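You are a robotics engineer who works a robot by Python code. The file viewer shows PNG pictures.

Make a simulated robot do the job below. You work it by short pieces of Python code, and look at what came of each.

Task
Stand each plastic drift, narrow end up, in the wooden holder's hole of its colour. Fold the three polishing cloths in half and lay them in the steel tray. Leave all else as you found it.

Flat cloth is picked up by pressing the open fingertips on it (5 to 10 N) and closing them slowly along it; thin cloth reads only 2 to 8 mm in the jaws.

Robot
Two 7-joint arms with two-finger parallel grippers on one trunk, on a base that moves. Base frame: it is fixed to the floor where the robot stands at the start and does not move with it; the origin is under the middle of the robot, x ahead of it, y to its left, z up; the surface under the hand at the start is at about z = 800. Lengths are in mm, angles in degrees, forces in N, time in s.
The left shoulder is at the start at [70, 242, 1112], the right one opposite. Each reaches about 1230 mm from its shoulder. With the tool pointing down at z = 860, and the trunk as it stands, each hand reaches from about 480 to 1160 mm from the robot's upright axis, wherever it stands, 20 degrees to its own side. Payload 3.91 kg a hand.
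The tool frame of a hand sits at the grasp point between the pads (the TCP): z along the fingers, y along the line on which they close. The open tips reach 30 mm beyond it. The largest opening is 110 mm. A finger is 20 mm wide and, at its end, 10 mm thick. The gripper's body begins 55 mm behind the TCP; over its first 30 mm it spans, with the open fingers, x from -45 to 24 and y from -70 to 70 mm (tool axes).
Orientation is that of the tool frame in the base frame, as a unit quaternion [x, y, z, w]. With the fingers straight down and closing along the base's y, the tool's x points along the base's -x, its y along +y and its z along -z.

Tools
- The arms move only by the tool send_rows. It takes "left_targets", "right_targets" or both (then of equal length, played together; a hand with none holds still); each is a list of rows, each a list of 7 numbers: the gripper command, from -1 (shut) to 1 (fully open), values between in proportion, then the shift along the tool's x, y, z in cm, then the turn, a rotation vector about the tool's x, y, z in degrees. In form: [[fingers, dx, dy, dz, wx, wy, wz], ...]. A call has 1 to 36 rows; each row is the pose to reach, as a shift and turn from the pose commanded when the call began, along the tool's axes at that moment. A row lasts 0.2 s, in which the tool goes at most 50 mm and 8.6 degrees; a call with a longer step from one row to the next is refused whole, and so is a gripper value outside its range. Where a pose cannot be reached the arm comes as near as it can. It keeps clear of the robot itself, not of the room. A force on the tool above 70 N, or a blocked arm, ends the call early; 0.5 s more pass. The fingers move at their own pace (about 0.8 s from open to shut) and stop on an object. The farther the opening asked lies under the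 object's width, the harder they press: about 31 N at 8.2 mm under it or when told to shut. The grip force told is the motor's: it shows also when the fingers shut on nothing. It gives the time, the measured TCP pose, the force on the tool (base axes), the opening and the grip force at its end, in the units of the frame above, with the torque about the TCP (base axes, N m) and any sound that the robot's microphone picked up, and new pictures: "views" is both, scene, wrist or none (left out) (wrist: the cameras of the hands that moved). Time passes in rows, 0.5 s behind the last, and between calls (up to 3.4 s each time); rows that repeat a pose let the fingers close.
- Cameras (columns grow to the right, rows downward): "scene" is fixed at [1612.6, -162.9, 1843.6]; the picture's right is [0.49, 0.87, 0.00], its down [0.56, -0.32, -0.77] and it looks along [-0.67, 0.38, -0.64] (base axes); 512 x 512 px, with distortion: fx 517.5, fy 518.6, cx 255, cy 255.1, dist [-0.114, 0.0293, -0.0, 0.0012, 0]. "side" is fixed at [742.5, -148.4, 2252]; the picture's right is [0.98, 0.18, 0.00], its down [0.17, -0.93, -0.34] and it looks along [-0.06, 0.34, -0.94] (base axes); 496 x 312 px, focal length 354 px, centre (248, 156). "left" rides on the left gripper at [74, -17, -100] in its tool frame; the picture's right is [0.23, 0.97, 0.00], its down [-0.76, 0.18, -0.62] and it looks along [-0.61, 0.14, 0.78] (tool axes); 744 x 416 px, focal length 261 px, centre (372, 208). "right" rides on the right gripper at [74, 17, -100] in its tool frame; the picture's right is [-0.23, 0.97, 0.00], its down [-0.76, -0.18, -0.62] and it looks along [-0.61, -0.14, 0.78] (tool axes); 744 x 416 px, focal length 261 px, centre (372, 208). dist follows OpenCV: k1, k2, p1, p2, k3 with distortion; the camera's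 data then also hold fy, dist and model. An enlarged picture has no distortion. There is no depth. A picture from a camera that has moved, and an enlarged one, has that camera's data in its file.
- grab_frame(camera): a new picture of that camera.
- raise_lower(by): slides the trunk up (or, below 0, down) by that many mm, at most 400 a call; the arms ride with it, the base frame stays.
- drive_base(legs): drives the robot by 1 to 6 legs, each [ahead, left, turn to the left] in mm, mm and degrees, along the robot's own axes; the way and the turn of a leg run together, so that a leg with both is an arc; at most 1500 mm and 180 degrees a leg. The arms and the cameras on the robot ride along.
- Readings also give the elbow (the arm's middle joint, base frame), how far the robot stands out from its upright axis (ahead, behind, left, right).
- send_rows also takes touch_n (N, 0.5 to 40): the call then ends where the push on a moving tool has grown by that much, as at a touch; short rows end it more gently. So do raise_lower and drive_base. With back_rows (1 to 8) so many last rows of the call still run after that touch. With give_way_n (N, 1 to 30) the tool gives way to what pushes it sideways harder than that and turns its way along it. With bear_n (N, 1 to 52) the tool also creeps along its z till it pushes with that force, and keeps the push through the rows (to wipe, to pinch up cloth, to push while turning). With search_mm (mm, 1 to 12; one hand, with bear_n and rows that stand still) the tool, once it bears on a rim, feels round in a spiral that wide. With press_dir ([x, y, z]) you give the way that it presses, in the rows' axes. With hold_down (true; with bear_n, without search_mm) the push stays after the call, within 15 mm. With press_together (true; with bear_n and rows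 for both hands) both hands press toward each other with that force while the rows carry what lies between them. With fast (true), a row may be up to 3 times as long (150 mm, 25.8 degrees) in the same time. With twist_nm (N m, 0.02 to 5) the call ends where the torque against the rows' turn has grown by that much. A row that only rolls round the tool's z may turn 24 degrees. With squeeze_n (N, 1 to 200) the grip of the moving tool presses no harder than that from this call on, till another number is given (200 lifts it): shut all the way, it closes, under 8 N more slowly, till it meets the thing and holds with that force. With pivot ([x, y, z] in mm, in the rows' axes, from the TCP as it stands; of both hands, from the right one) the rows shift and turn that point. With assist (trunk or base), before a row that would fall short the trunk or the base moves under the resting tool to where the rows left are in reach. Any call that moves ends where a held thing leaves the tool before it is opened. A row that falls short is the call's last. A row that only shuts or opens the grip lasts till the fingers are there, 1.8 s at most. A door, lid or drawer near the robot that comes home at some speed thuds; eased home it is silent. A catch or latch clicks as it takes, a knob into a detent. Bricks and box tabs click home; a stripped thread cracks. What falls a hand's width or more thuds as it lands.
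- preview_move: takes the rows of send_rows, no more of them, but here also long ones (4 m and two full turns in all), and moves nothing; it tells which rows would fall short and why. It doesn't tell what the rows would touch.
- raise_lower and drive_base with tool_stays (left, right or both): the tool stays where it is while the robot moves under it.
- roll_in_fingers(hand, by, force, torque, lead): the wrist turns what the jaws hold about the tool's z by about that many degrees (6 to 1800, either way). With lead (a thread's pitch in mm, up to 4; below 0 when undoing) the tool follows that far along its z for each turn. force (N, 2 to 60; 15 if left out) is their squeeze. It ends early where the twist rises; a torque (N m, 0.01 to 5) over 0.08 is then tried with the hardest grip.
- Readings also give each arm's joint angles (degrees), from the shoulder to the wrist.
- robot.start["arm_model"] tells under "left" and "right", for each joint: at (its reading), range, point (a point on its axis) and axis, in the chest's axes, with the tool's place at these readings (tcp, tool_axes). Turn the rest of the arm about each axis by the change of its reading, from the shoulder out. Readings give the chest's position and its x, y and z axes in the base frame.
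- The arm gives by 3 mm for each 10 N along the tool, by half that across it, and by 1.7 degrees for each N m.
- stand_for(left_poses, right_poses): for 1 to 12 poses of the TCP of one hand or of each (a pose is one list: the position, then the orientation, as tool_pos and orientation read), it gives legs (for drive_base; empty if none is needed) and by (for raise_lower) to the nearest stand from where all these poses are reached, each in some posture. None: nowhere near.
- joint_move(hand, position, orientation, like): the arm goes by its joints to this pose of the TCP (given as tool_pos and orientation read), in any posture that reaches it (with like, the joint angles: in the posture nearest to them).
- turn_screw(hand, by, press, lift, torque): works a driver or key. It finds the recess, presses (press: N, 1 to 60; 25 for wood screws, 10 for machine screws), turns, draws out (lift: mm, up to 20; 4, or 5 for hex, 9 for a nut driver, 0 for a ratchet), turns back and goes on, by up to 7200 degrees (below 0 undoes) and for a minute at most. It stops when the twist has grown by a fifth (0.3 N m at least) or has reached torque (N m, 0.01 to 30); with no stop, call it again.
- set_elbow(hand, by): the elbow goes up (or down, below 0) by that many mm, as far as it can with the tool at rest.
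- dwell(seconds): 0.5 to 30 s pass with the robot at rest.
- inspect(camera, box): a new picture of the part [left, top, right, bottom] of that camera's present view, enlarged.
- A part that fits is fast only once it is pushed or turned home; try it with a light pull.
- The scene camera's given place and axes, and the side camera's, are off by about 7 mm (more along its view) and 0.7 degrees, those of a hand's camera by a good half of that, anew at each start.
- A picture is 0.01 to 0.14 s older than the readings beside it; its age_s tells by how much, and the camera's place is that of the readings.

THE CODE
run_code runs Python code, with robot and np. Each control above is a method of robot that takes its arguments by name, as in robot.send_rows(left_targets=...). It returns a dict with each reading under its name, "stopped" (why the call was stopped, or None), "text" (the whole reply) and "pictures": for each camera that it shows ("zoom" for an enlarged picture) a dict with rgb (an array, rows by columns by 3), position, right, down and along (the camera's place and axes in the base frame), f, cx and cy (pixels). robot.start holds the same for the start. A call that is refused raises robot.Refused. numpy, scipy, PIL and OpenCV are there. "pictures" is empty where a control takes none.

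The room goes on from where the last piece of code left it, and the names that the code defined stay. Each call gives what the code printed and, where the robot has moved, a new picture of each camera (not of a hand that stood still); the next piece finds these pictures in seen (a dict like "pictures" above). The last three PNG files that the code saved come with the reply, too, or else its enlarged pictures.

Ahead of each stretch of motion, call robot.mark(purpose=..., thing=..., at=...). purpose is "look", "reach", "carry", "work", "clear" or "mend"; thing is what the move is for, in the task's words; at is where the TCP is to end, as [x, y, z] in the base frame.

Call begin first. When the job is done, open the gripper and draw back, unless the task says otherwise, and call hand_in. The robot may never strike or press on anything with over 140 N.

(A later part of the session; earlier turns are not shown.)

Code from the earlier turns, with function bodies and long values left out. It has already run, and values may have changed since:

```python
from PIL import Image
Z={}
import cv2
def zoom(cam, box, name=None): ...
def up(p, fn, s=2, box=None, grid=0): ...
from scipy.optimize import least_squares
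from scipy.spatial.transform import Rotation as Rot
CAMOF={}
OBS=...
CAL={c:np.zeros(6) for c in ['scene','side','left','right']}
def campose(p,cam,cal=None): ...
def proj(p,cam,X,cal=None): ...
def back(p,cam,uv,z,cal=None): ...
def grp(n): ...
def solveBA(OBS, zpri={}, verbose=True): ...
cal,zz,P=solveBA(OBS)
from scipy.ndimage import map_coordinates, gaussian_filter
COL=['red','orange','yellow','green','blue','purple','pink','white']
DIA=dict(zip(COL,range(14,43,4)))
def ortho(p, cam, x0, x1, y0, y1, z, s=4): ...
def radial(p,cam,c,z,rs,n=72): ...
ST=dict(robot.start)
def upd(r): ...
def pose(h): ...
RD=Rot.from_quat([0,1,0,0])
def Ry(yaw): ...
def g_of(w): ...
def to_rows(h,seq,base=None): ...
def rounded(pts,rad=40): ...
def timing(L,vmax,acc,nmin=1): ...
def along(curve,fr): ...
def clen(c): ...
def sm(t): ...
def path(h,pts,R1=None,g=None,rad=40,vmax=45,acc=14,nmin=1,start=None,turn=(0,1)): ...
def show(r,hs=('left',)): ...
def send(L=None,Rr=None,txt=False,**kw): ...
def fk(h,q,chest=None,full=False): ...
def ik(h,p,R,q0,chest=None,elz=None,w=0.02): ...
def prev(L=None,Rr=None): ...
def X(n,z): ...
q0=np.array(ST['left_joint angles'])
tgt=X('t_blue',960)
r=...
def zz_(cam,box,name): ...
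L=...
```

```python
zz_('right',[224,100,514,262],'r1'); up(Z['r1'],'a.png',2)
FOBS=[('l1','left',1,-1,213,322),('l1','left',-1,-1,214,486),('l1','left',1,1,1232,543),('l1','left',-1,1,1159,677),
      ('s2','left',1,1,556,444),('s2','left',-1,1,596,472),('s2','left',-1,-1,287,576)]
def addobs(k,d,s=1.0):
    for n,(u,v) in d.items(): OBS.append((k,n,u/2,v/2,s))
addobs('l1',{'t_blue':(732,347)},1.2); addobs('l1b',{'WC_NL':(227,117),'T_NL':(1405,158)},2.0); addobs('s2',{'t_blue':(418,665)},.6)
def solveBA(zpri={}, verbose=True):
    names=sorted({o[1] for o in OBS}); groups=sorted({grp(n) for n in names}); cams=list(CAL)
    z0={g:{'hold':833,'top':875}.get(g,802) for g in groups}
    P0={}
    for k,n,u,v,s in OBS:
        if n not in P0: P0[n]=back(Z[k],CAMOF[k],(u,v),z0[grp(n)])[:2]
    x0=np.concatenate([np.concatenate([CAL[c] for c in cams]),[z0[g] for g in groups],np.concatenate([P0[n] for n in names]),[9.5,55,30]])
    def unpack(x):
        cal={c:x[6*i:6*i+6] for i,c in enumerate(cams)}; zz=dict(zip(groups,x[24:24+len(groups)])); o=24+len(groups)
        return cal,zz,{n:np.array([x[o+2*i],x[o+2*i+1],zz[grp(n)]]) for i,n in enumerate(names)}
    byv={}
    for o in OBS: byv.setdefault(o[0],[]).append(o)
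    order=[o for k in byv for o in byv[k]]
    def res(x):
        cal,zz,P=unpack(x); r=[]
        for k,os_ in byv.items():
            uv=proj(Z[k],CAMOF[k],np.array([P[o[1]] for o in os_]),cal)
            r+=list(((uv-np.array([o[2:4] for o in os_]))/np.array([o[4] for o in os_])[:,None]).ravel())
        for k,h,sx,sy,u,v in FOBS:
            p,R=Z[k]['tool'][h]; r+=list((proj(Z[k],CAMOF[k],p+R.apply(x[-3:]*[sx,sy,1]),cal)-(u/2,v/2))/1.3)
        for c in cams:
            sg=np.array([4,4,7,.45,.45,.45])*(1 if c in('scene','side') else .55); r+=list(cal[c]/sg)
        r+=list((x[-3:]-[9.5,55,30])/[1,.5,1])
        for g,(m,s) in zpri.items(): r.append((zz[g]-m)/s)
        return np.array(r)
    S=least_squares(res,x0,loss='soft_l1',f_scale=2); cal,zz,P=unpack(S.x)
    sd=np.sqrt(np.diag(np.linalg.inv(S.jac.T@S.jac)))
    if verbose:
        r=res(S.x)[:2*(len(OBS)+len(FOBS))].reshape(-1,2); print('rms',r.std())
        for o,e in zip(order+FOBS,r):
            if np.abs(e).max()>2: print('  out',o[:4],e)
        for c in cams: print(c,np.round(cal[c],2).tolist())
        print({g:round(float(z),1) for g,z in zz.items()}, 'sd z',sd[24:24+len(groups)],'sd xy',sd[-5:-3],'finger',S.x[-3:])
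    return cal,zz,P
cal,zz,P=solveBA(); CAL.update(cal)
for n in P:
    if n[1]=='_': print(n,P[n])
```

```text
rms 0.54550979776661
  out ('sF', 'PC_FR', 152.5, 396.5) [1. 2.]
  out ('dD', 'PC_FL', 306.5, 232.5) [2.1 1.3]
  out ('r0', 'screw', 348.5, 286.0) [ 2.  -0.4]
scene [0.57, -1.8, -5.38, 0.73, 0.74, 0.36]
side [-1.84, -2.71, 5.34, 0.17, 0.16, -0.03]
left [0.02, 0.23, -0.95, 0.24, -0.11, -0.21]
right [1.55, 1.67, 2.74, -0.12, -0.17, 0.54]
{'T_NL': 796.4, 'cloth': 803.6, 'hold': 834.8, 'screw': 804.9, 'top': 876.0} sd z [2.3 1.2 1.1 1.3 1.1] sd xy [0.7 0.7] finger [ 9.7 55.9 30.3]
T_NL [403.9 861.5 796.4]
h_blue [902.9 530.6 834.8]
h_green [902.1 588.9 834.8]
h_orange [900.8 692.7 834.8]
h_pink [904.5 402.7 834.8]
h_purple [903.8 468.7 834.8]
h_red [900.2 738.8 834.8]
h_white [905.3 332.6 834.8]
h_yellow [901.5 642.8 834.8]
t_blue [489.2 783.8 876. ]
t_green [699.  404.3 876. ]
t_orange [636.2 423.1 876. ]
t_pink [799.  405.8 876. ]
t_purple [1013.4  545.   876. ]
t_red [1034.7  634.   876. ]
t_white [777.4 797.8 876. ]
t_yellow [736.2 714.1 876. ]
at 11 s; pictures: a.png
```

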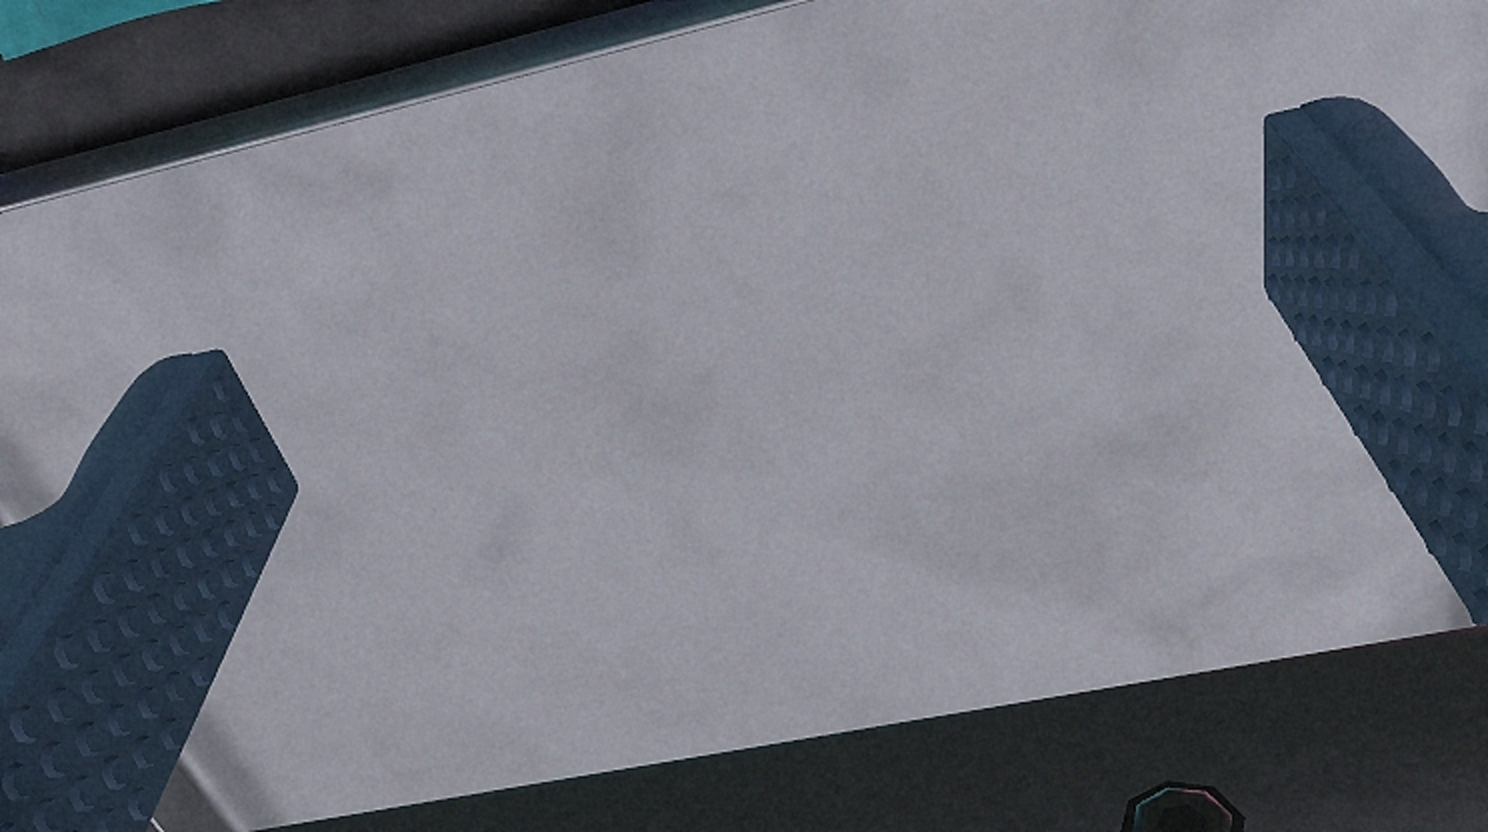

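```python
FOBS+=[('r1','right',1,-1,222,349),('r1','right',-1,-1,298,488),('r1','right',1,1,1265,115),('r1','right',-1,1,1265,291)]
cal,zz,P=solveBA(); CAL.update(cal); print(P['t_blue'],P['h_blue'])
ZG=866.0
def fl(p): return [float(v) for v in p]
c='blue'; p=X('t_'+c,ZG)
robot.mark(purpose='reach',thing='blue plastic drift',at=fl(p))
L=path('left',[X('t_'+c,925),p],RD,g_of(DIA[c]+22),rad=20,vmax=30,acc=9)
L+=[(p,RD,-1)]
r=send(L,squeeze_n=25)
```

```text
rms 0.5559003742454992
  out ('sF', 'PC_FR', 152.5, 396.5) [1.  2.7]
  out ('dD', 'PC_FL', 306.5, 232.5) [2.2 1.4]
scene [1.64, -1.68, -5.42, 0.72, 0.71, 0.32]
side [-1.17, -2.2, 5.79, 0.2, 0.15, -0.09]
left [0.01, 0.14, -1.01, 0.2, -0.1, -0.24]
right [2.13, 2.45, 3.8, -0.17, -0.09, 0.38]
{'T_NL': 796.4, 'cloth': 803.6, 'hold': 834.7, 'screw': 805.0, 'top': 875.9} sd z [2.2 1.1 1.1 1.3 1. ] sd xy [0.6 0.6] finger [ 9.7 56.  30.3]
[489.2 783.8 875.9] [903.  531.  834.7]
left [489.6 783.9 865.5] rot [0.0, 0.23, 0.23] F [-0.4, -0.1, 0.0] M [-0.01, 0.01, 0.01] w 29.0 gf 21.8 q [94.2, 103.1, -98.6, 107.0, 87.5, -85.8, 4.3]
stopped: None | t 14.6
  >> left joints allow a turn about the tool's z of: [170.0, -160.0]
at 15 s; pictures: scene, left, side
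```

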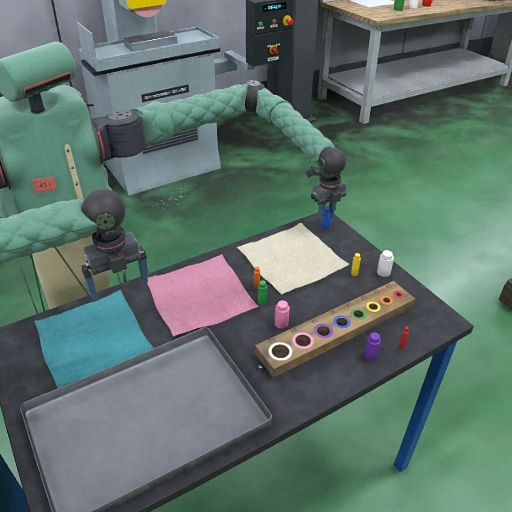

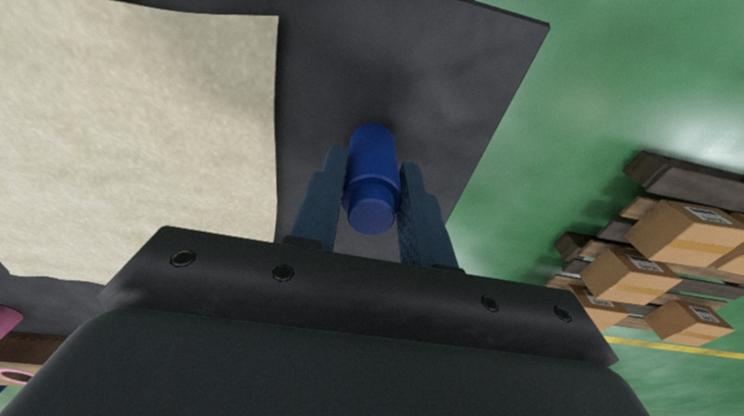

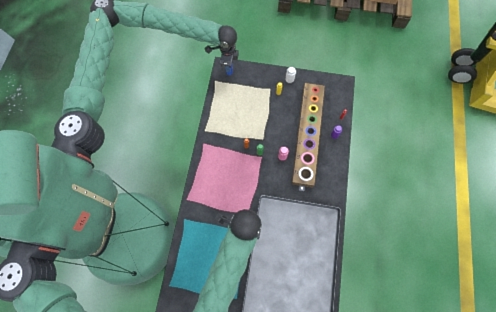

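```python
zz_('left',[250,105,500,245],'l2')
ZH=910.0
def carry(c,R=RD,zc=955,off=(0,0,0)):
    p0,_=pose('left'); h=X('h_'+c,ZH)+off
    robot.mark(purpose='carry',thing=c+' plastic drift',at=fl(X('h_'+c,ZG+5)))
    L=path('left',[[p0[0],p0[1],zc],[h[0],h[1],zc],h],R,-1,rad=[45,35],vmax=45,acc=11,turn=(.15,.85))
    return send(L)
r=carry('blue')
zz_('left',[250,75,500,215],'l3'); up(Z['l2'],'a.png',2); up(Z['l3'],'b.png',2)
def raw_scene(Xp):
    p=robot.start['pictures']['scene']; t,R=campose(p,'scene'); q=(np.asarray(Xp)-t)@R; x=q[:2]/q[2]; r2=x@x
    x=x*(1-0.114*r2+0.0293*r2*r2); return np.array([p['cx']+p['f']*x[0],p['cy']+p['fy']*x[1]])
u=raw_scene(X('h_blue',860)); zz_('scene',[u[0]-43,u[1]-43,u[0]+43,u[1]+43],'s3'); up(Z['s3'],'c.png',2)
```

```text
left [902.9 531.9 912.9] rot [0.0, 0.0, 0.23] F [0.4, -0.3, -0.6] M [0.03, 0.06, 0.01] w 29.0 gf 22.3 q [92.9, 55.1, -94.3, 75.3, 91.7, -88.0, 20.3]
stopped: None | t 19.0
  >> left joints allow a turn about the tool's z of: [190.0, -150.0]
at 19 s; pictures: scene, left, side, a.png, b.png, c.png
```

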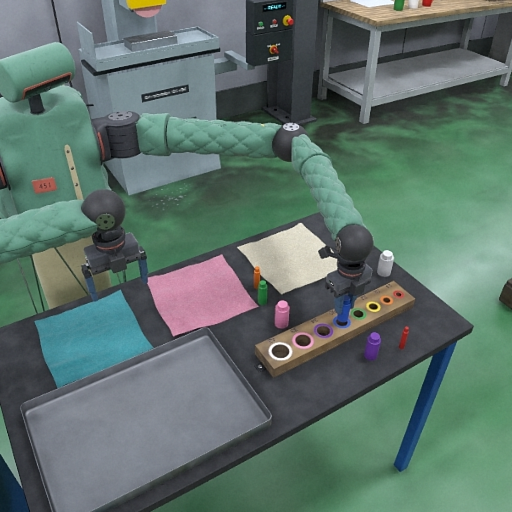

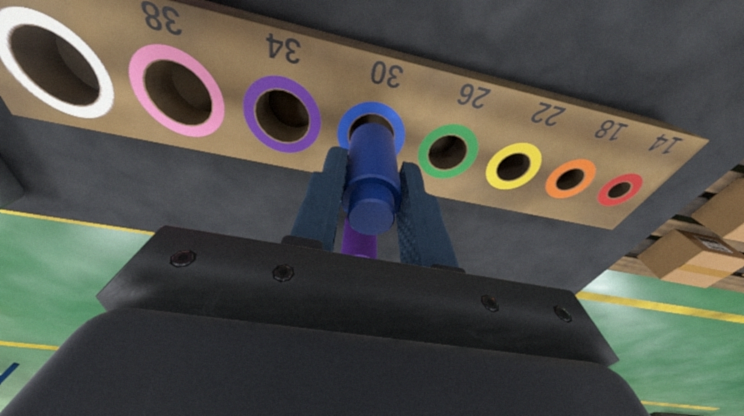

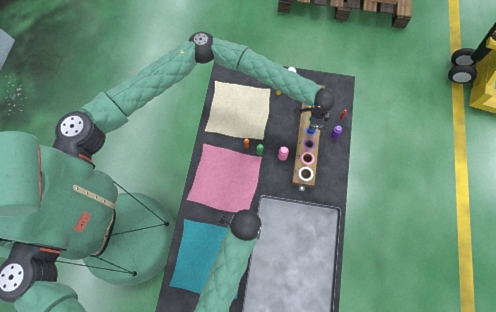

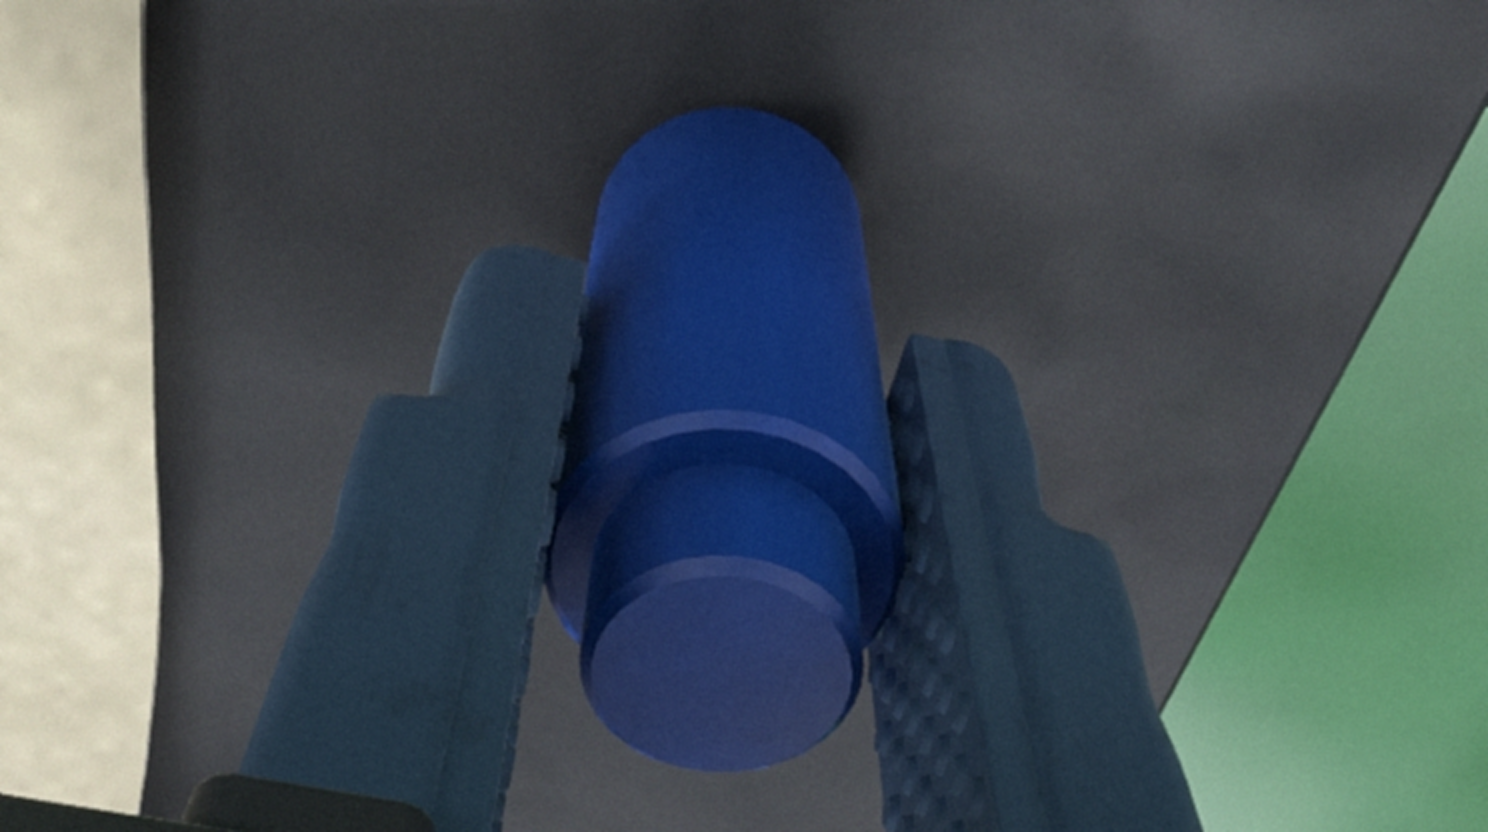

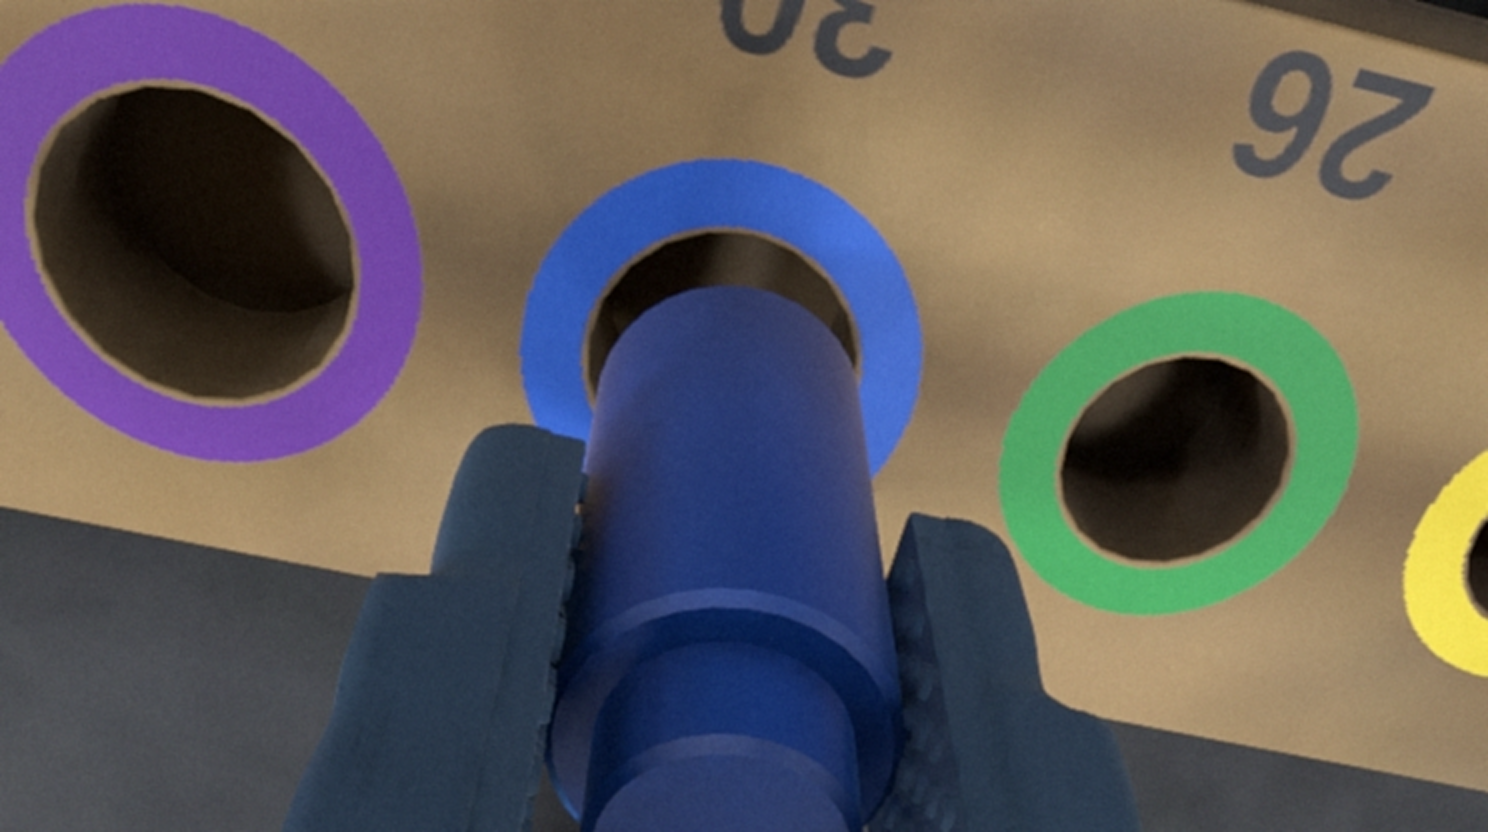

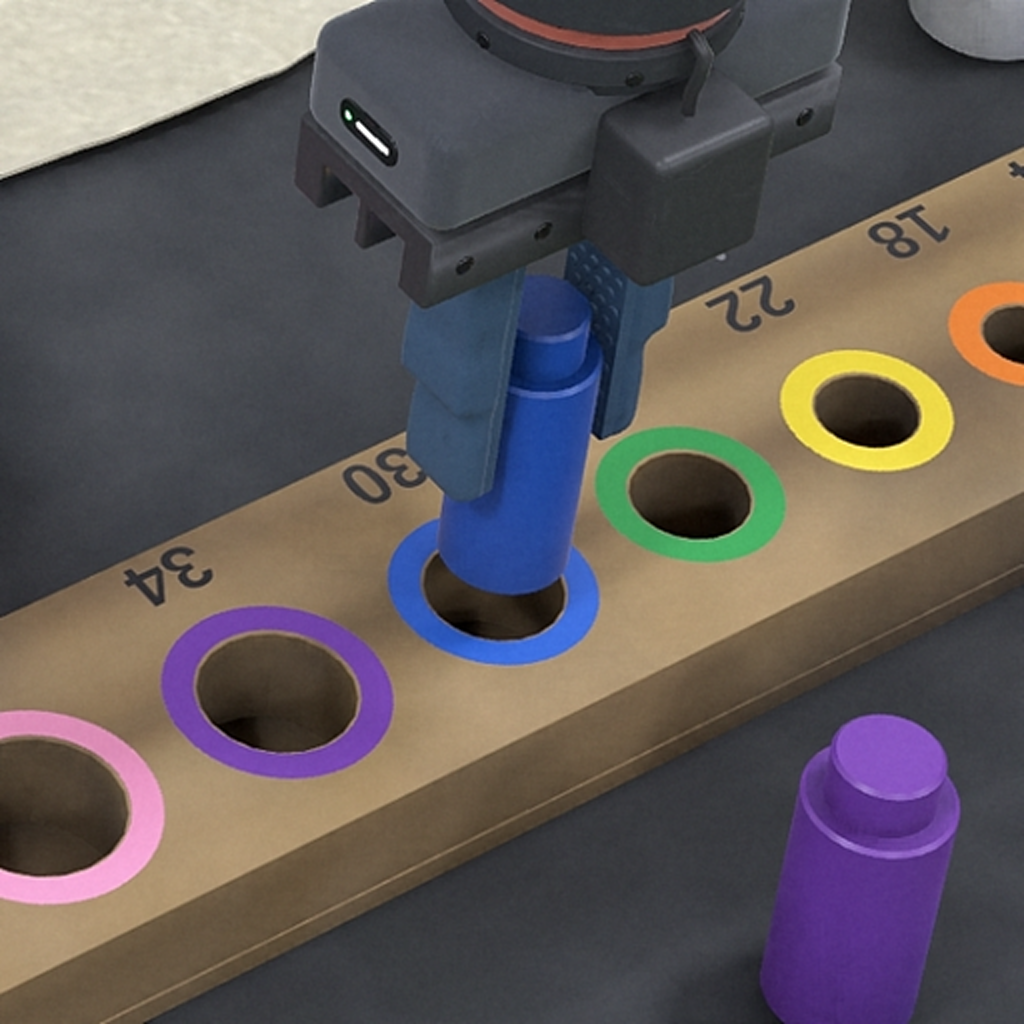

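```python
pp=robot.start['pictures']['left']; p0s,R0s=np.array(robot.start['left_tool_pos']),Rot.from_quat(robot.start['left_orientation'])
CAMT={}
for h in('left','right'):
    pp=robot.start['pictures'][h]; p0s,R0s=np.array(robot.start[h+'_tool_pos']),Rot.from_quat(robot.start[h+'_orientation'])
    Rc=np.array([pp['right'],pp['down'],pp['along']]).T
    CAMT[h]=(R0s.inv().apply(pp['position']-p0s),R0s.inv().as_matrix()@Rc); print(h,CAMT[h][0].round(2).tolist())
def tool_from_cam(p,h):
    Rc=np.array([p['right'],p['down'],p['along']]).T; R=Rot.from_matrix(Rc@np.linalg.inv(CAMT[h][1])); return p['position']-R.apply(CAMT[h][0]),R
t,R=tool_from_cam(Z['l3'],'left'); print('pose by camera',t,np.degrees((R*RD.inv()).as_rotvec()).round(2).tolist(), ST['chest position'])
def edge_pts(p,cam,c,z,r,win=3.0,a0=0,a1=360,n=90,thr=12):
    rs=np.arange(r-win,r+win,0.05); a=np.radians(np.linspace(a0,a1,n,endpoint=False))
    Xw=np.stack([c[0]+np.cos(a)[:,None]*rs,c[1]+np.sin(a)[:,None]*rs,np.full((n,len(rs)),z)],-1)
    uv=proj(p,cam,Xw)-0.5; im=gaussian_filter(p['rgb'].astype(float),(.8,.8,0))
    V=np.stack([map_coordinates(im[...,i],[uv[...,1],uv[...,0]],order=1,cval=np.nan) for i in range(3)],-1)
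    g=np.linalg.norm(np.gradient(gaussian_filter(V,(0,3,0)),axis=1),axis=2)/0.05
    out=[]
    for i in range(n):
        if np.isnan(g[i]).any(): continue
        j=g[i].argmax()
        if j<4 or j>len(rs)-5 or g[i,j]<thr: continue
        w=np.clip(g[i]-.6*g[i,j],0,None); lo=j; hi=j
        while lo>0 and w[lo-1]>0: lo-=1
        while hi<len(rs)-1 and w[hi+1]>0: hi+=1
        rr=(w[lo:hi+1]*rs[lo:hi+1]).sum()/w[lo:hi+1].sum()
        out.append([c[0]+np.cos(a[i])*rr,c[1]+np.sin(a[i])*rr,z])
    return np.array(out)
def fit_circle(p,cam,c,z,r,win=3.0,a0=0,a1=360,fixr=False,thr=12):
    c=np.array(c[:2],float); rr=r
    for it,w in enumerate((win,min(win,1.5))):
        E=edge_pts(p,cam,c,z,rr,w,a0,a1,thr=thr)
        if len(E)<12: return None
        f=lambda x: np.r_[np.linalg.norm(E[:,:2]-x[:2],axis=1)-x[2],(x[2]-r)*(10 if fixr else .1)]
        S=least_squares(f,np.r_[c,rr],loss='cauchy',f_scale=.15); c=S.x[:2]; rr=S.x[2]
    inl=np.abs(S.fun[:-1])<.3
    return np.r_[c,z],rr,int(inl.sum()),E[inl]
zz_('left',[0,0,260,146],'l3a'); zz_('left',[470,90,720,230],'l3b'); zz_('left',[200,40,500,208],'l3c')
zh=zz['hold']
for k,cs in [('l3a',['white','pink']),('l3c',['purple','blue','green']),('l3b',['yellow','orange','red']),('sA',['white','pink','purple']),('sB',['green','yellow','orange','red']),('s3',['purple','blue','green','yellow'])]:
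    for c in cs:
        f=fit_circle(Z[k],CAMOF[k],P['h_'+c],zh,DIA[c]/2+9.1)
        print(k,c,None if f is None else ((f[0]-P['h_'+c]).round(2).tolist(),round(f[1]-DIA[c]/2,2),f[2]))
```

```text
left [73.3, -16.9, -99.45]
right [73.3, 17.6, -100.69]
pose by camera [902.9 531.9 912.8] [0.0, -0.06, 0.15] [11.9, 3.2, 1110.5]
l3a white ([0.52, -0.4, 0.0], np.float64(9.2), 72)
l3a pink ([0.52, -0.46, 0.0], np.float64(9.19), 90)
l3c purple ([0.37, -0.22, 0.0], np.float64(9.13), 90)
l3c blue ([0.38, -0.0, 0.0], np.float64(9.15), 60)
l3c green ([0.38, 0.15, 0.0], np.float64(9.06), 87)
l3b yellow ([0.5, 0.38, 0.0], np.float64(9.32), 90)
l3b orange ([0.41, 0.68, 0.0], np.float64(9.2), 90)
l3b red ([0.47, 1.07, 0.0], np.float64(9.07), 90)
sA white ([-0.17, 0.0, 0.0], np.float64(9.19), 90)
sA pink ([-0.14, -0.07, 0.0], np.float64(9.16), 90)
sA purple ([-0.28, 0.08, 0.0], np.float64(9.06), 90)
sB green ([-0.21, 0.02, 0.0], np.float64(8.97), 90)
sB yellow ([-0.11, -0.02, 0.0], np.float64(9.22), 90)
sB orange ([-0.17, -0.04, 0.0], np.float64(9.08), 90)
sB red ([-0.1, 0.01, 0.0], np.float64(8.94), 90)
s3 purple ([-0.36, 0.03, 0.0], np.float64(9.06), 90)
s3 blue ([-0.37, 0.07, 0.0], np.float64(9.06), 70)
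s3 green ([-0.3, -0.06, 0.0], np.float64(8.99), 90)
s3 yellow ([-0.19, -0.12, 0.0], np.float64(9.21), 90)
at 19 s; pictures: 059_zoom.png, 060_zoom.png, 061_zoom.png
```

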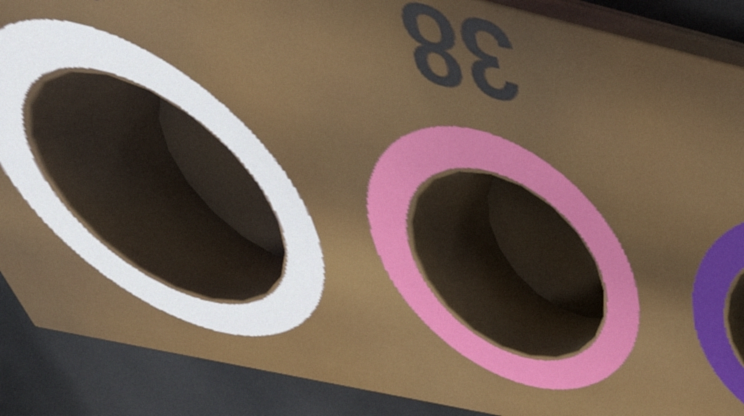

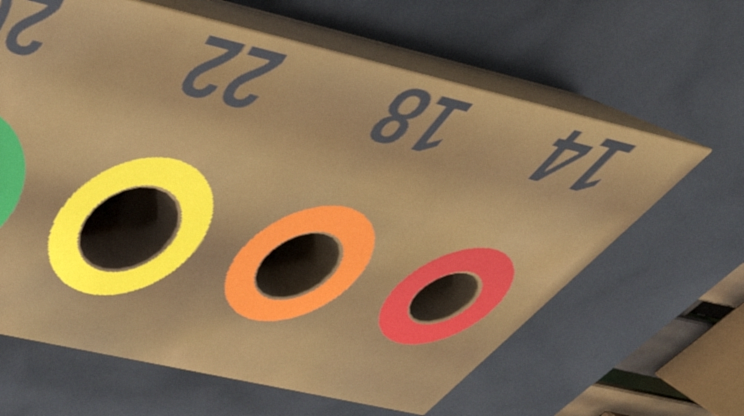

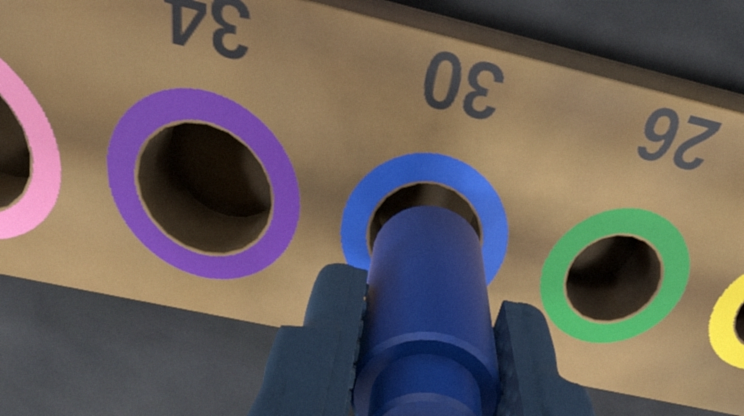

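```python
def add_ring(k,c,s):
    f=fit_circle(Z[k],CAMOF[k],P['h_'+c],zz['hold'],DIA[c]/2+9.1)
    u=proj(Z[k],CAMOF[k],f[0]); OBS.append((k,'h_'+c,u[0],u[1],s))
OBS=[o for o in OBS if not(o[1][:2]=='h_' and o[0] in('sA','sB','dA','dB'))]
for k,cs,s in [('l3a',['white','pink'],.8),('l3c',['purple','blue','green'],.6),('l3b',['yellow','orange','red'],.8),('sA',['white','pink','purple'],.35),('sB',['green','yellow','orange','red'],.35),('s3',['blue'],.35),('dA',['white','pink','purple'],.35),('dB',['blue','green','yellow','orange','red'],.35)]:
    for c in cs: add_ring(k,c,s)
addobs('l2',{'t_blue':(720.5,672)},3.0); addobs('s3',{'t_purple':(890,756)},.6)
cal,zz,P=solveBA(); CAL.update(cal)
for n in P:
    if n[1]=='_' and n[0]!='T': print(n,P[n])
# bottom of the drift standing on the table (l2): fit z so that it matches the top's xy
for z in (800,802,804):
    f=fit_circle(Z['l2'],'left',P['t_blue'],z,15,3,120,260,fixr=True,thr=5); print(z,f[0],f[1],f[2])
pt,Rt=pose('left')
for dz in (63,64,65):
    z=pt[2]-dz
    f=fit_circle(Z['l3'],'left',pt,z,15,2,125,255,fixr=True,thr=5); g=fit_circle(Z['s3'],'scene',pt,z,15,2,-105,45,fixr=True,thr=5)
    print(dz,f[0],f[2],g[0],g[2])
for k in ('l3','s3'):
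    f=fit_circle(Z[k],CAMOF[k],P['h_blue'],zz['hold'],24.1); print(k,f[0])
```

```text
rms 0.5483445396445067
  out ('sF', 'PC_FR', 152.5, 396.5) [0.9 2.5]
  out ('dD', 'PC_FL', 306.5, 232.5) [2.2 1.4]
scene [1.77, -1.65, -5.59, 0.72, 0.71, 0.28]
side [-1.49, -1.82, 6.11, 0.21, 0.18, -0.13]
left [0.21, -0.13, -1.0, 0.09, -0.16, -0.29]
right [2.04, 2.2, 3.79, -0.28, -0.06, 0.42]
{'T_NL': 796.1, 'cloth': 803.9, 'hold': 835.4, 'screw': 805.4, 'top': 876.2} sd z [2.1 1.1 1.  1.2 1. ] sd xy [0.4 0.4] finger [ 9.7 55.9 30.2]
h_blue [903.3 530.9 835.4]
h_green [902.5 589.2 835.4]
h_orange [901.  693.1 835.4]
h_pink [905.2 403.  835.4]
h_purple [904.3 469.1 835.4]
h_red [900.4 739.2 835.4]
h_white [906.2 333.  835.4]
h_yellow [901.9 643.1 835.4]
t_blue [489.5 783.6 876.2]
t_green [699.8 404.5 876.2]
t_orange [637.1 423.2 876.2]
t_pink [799.7 406.1 876.2]
t_purple [1013.9  545.7  876.2]
t_red [1034.9  634.8  876.2]
t_white [777.4 798.1 876.2]
t_yellow [736.5 714.3 876.2]
800 [490.4 784.  800. ] 15.16623372241893 90
802 [489.5 783.8 802. ] 15.000467254846733 90
804 [488.7 783.6 804. ] 14.855964211841947 90
63 [902.8 531.7 849.9] 83 [904.5 530.7 849.9] 86
64 [903.1 531.8 848.9] 84 [903.7 531.5 848.9] 82
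65 [903.5 531.9 847.9] 84 [903.  532.2 847.9] 82
l3 [903.3 530.9 835.4]
s3 [903.2 531.  835.4]
at 19 s; pictures: none, as the robot has not moved
```

```python
def insert(c,dxy,zend=867,touch=5):
    p0,R0=pose('left'); xy=p0[:2]+np.array(dxy)
    robot.mark(purpose='carry',thing=c+' plastic drift',at=fl([xy[0],xy[1],871]))
    zs=np.arange(p0[2]-4,zend,-5).tolist()+[zend]
    return send([(np.r_[xy,z],R0,-1) for z in zs],touch_n=touch)
r=insert('blue',[0,-0.9])
```

```text
left [903.3 531.2 873.3] rot [0.0, -0.11, 0.23] F [0.1, 0.1, 0.3] M [0.05, -0.03, 0.01] w 29.0 gf 21.6 q [90.6, 54.9, -95.2, 75.0, 91.2, -85.0, 20.3]
stopped: stopped in row 10 (left hand): the force on the tool changed by as much as was asked; the commanded pose now lies on the row's line, as far along as the tool got | t 21.6
  >> left joints allow a turn about the tool's z of: [190.0, -150.0] / stopped in row 10 (left hand): the force on the tool changed by as much as was asked; the commanded pose now lies on the row's line, as far along as the tool got
at 22 s; pictures: scene, left, side
```

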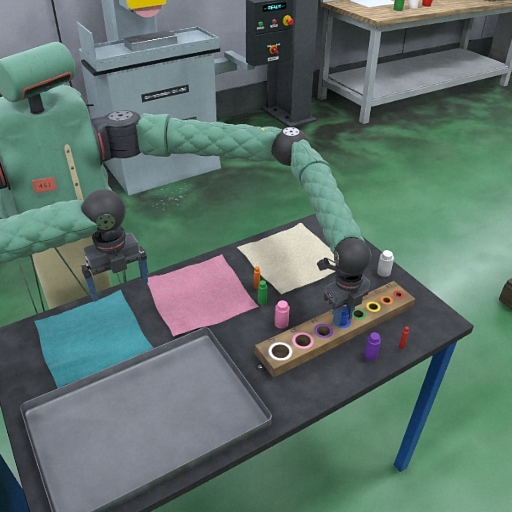

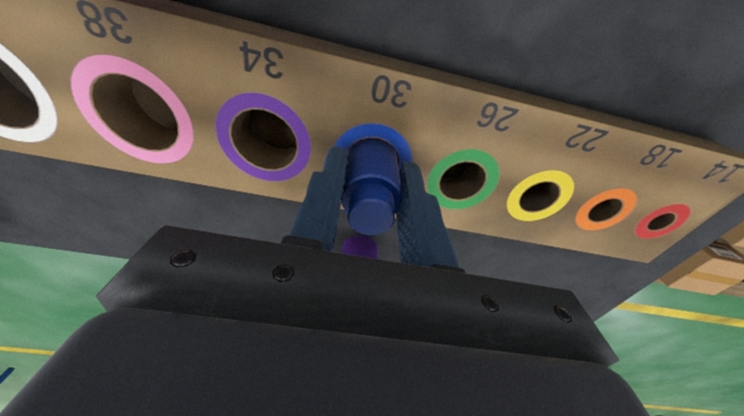

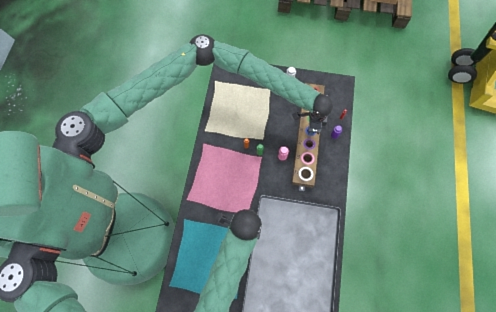

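```python
def release_and_pick(cprev,c,R=RD,zc=930,extra=20,dp=(0,0,0)):
    p0,R0=pose('left'); p=X('t_'+c,ZG)+dp
    g0=g_of(DIA[cprev]+12); g1=g_of(DIA[c]+extra)
    robot.mark(purpose='reach',thing=c+' plastic drift',at=fl(p))
    body=path('left',[[p0[0],p0[1],zc],[p[0],p[1],zc],p],R,0,rad=[28,28],vmax=42,acc=11,turn=(.25,.75))
    L=[(p0,R0,g0)]; left=False
    for q,Rq,_ in body:
        left=left or q[2]>912
        L.append((q,Rq,g1 if left else g0))
    L.append((p,R,-1))
    return send(L)
c=rounded([[0,0,873],[0,0,930],[110,0,930],[110,0,866]],[28,28]); print(c[1:17:3])
r=release_and_pick('blue','purple')
```

```text
[[  0.    0.  902. ]
 [  1.1   0.  912.1]
 [  4.5   0.  919.9]
 [ 10.1   0.  925.5]
 [ 17.9   0.  928.9]
 [ 28.    0.  930. ]]
left [1013.9  544.9  866.6] rot [0.0, 0.0, -0.34] F [-0.4, 0.5, 1.4] M [0.06, 0.09, 0.01] w 33.2 gf 24.0 q [89.0, 40.9, -93.9, 48.1, 92.3, -85.5, 6.9]
stopped: None | t 25.4
  >> left joints allow a turn about the tool's z of: [170.0, -160.0]
at 25 s; pictures: scene, left, side
```

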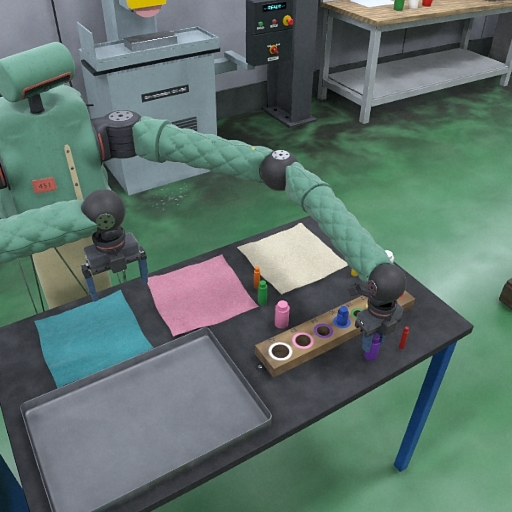

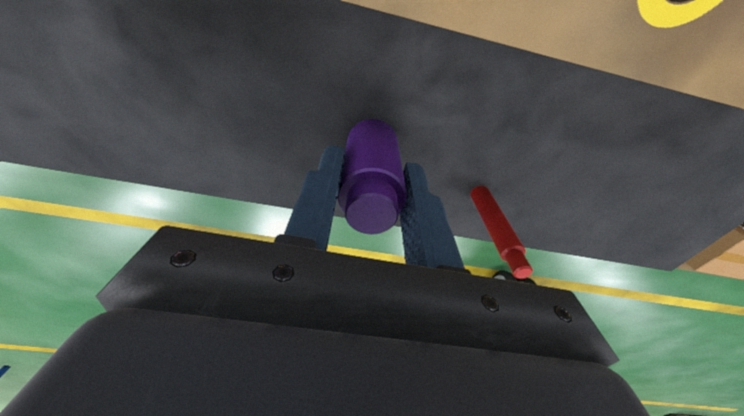

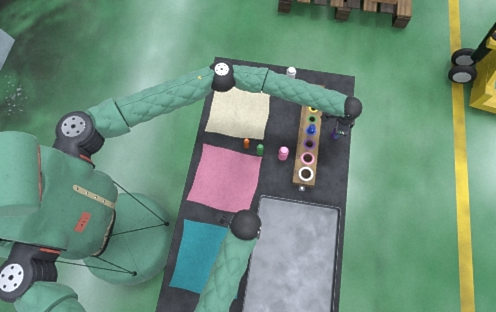

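```python
WHERE={c:P['t_'+c][:2].copy() for c in COL}; WHERE['blue']=P['h_blue'][:2].copy()
def segdist(a,b,p):
    t=np.clip((p-a)@(b-a)/((b-a)@(b-a)),0,1); return np.linalg.norm(a+t*(b-a)-p)
def carry(c,R=None,off=(0,0,0)):
    global ZGR
    p0,R0=pose('left'); ZGR=p0[2]; h=X('h_'+c,ZH)+off
    gap=min(segdist(p0[:2],h[:2],WHERE[o])-DIA[o]/2-DIA[c]/2 for o in COL if o!=c)
    zc=935 if gap>17 else 960
    robot.mark(purpose='carry',thing=c+' plastic drift',at=fl(X('h_'+c,ZG+6)))
    L=path('left',[[p0[0],p0[1],zc],[h[0],h[1],zc],h],R or RD,-1,rad=[35,25] if zc<950 else [40,30],vmax=45,acc=11,turn=(.15,.85))
    print('gap',round(gap),'zc',zc); return send(L)
def measure(c,save=True):
    pt,Rt=pose('left'); ul=proj(robot.grab_frame(camera='left')['pictures']['left'],'left',P['h_'+c])
    a=zz_('left',[ul[0]-100,ul[1]-50,ul[0]+100,ul[1]+62],'lm'); u=raw_scene(X('h_'+c,860)); b=zz_('scene',[u[0]-43,u[1]-43,u[0]+43,u[1]+43],'sm')
    z=pt[2]-(ZGR-801.3); r=DIA[c]/2; out=[]
    for k,cam,a0,a1 in (('lm','left',125,255),('sm','scene',-105,45)):
        f=fit_circle(Z[k],cam,P['h_'+c],zz['hold'],r+9.1,fixr=True); d=fit_circle(Z[k],cam,pt,z,r,2.5,a0,a1,fixr=True,thr=4)
        print(cam,'ring',f[0].round(2).tolist(),f[2],'drift',None if d is None else (d[0].round(2).tolist(),d[2],'hole-drift',(f[0]-d[0])[:2].round(2).tolist()))
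        out.append(None if d is None else (f[0]-d[0])[:2])
        im=cv2.resize(np.ascontiguousarray(Z[k]['rgb']),None,fx=1.5,fy=1.5,interpolation=cv2.INTER_CUBIC)
        for q in ([f[3]]+([d[3]] if d else [])):
            for x in proj(Z[k],cam,q)[::3]: cv2.circle(im,(int(x[0]*1.5),int(x[1]*1.5)),1,(0,255,255),-1)
        if save: Image.fromarray(im).save(k+'.png')
    return out
r=carry('purple'); m=measure('purple')
```

```text
gap 19 zc 935
left [903.9 469.  910.2] rot [-0.34, -0.11, 0.23] F [-0.1, 0.1, -1.2] M [-0.04, -0.01, 0.01] w 33.2 gf 24.3 q [92.4, 52.8, -94.0, 78.7, 91.6, -87.5, 26.0]
stopped: None | t 27.6
  >> left joints allow a turn about the tool's z of: [190.0, -140.0]
left ring [903.79, 468.98, 835.36] 61 drift ([904.01, 468.73, 844.9], 90, 'hole-drift', [-0.23, 0.25])
scene ring [904.4, 469.11, 835.36] 69 drift ([904.9, 468.81, 844.9], 83, 'hole-drift', [-0.5, 0.3])
at 28 s; pictures: scene, left, side, lm.png, sm.png
```

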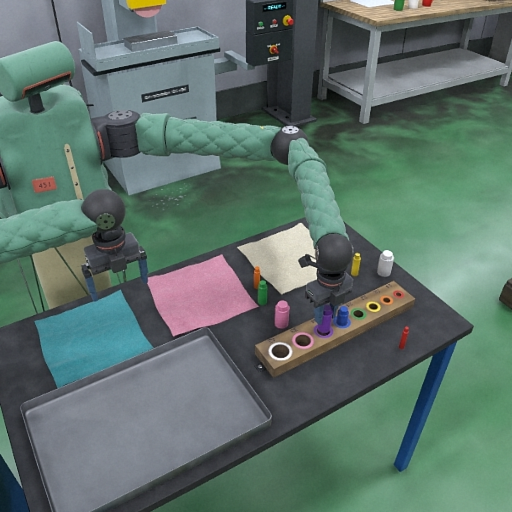

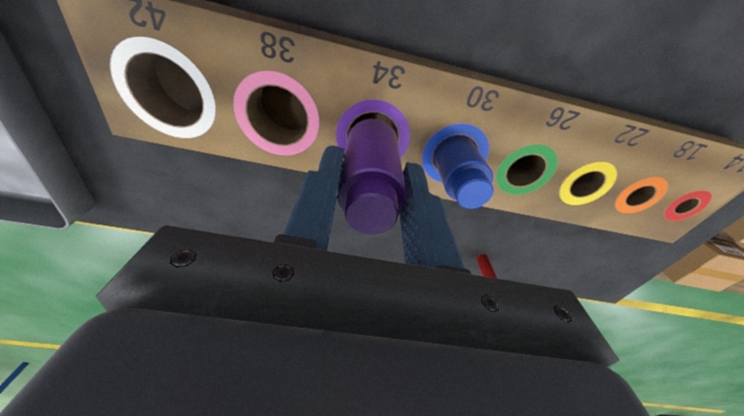

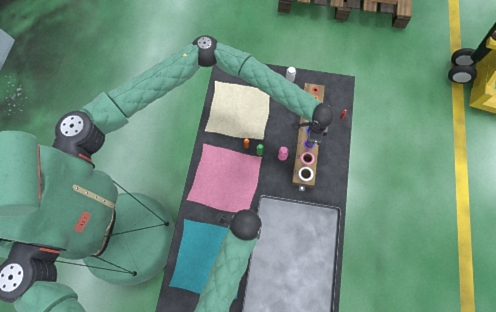

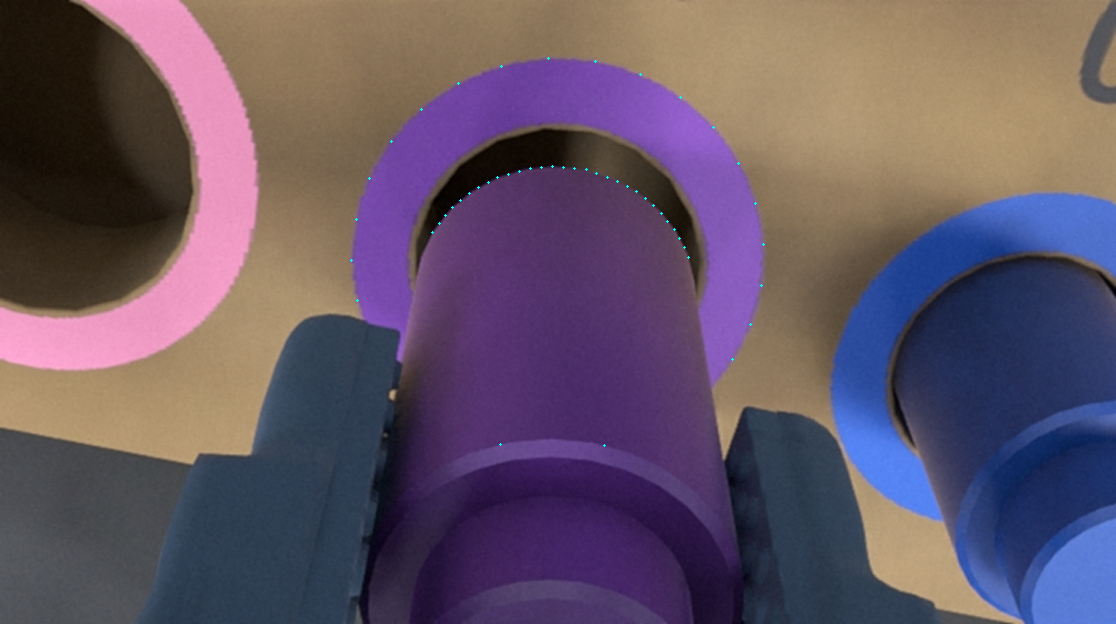

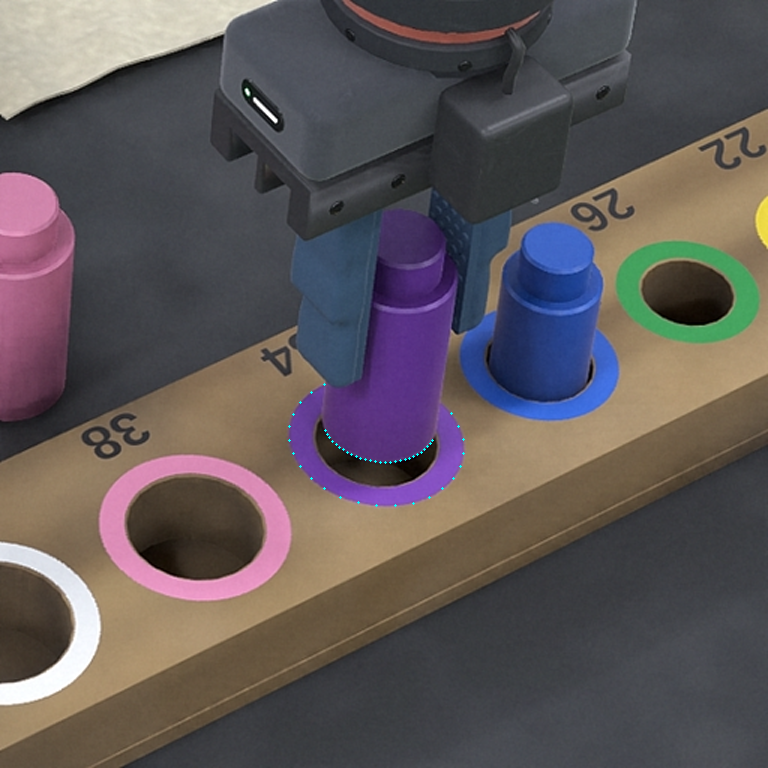

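```python
def seated():
    p,_=pose('left'); ok=p[2]<ZGR+10; print('seated' if ok else 'NOT seated',round(p[2]-ZGR,1)); return ok
def step(c,m,nxt,**kw):
    insert(c,np.mean([x for x in m if x is not None],0))
    if not seated(): return None
    WHERE[c]=P['h_'+c][:2].copy()
    if nxt is None: return None
    r=release_and_pick(c,nxt,**kw)
    if r['stopped'] or abs(r['left_grip_width']-(DIA[nxt]-1))>2: print('grip odd'); return None
    r=carry(nxt)
    return measure(nxt)
m=step('purple',m,'pink')
```

```text
left [904.1 470.1 874.5] rot [-0.23, -0.11, 0.23] F [0.2, 0.4, 0.9] M [0.03, 0.0, 0.01] w 33.2 gf 24.3 q [89.7, 52.7, -93.7, 78.3, 90.4, -85.5, 25.8]
stopped: stopped in row 9 (left hand): the force on the tool changed by as much as was asked; the commanded pose now lies on the row's line, as far along as the tool got | t 29.9
  >> left joints allow a turn about the tool's z of: [190.0, -140.0] / stopped in row 9 (left hand): the force on the tool changed by as much as was asked; the commanded pose now lies on the row's line, as far along as the tool got
seated 7.9
left [799.2 405.5 866.1] rot [0.46, 0.0, -0.23] F [-0.3, 0.0, 0.3] M [0.08, 0.02, 0.01] w 37.4 gf 24.5 q [89.4, 59.1, -94.3, 98.3, 88.2, -85.1, 39.1]
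stopped: None | t 33.9
  >> left joints allow a turn about the tool's z of: [210.0, -130.0]
gap 30 zc 935
left [905.3 403.5 909.7] rot [-0.34, 0.11, -0.11] F [0.3, 0.1, -0.8] M [-0.03, 0.05, 0.01] w 37.4 gf 24.5 q [91.7, 49.7, -92.9, 81.1, 91.1, -88.0, 31.3]
stopped: None | t 35.8
  >> left joints allow a turn about the tool's z of: [200.0, -140.0]
left ring [905.0, 402.86, 835.36] 60 drift ([906.48, 403.28, 844.9], 90, 'hole-drift', [-1.48, -0.42])
scene ring [905.15, 402.94, 835.36] 67 drift ([906.5, 403.36, 844.9], 85, 'hole-drift', [-1.35, -0.42])
at 36 s; pictures: scene, left, side, lm.png, sm.png
```

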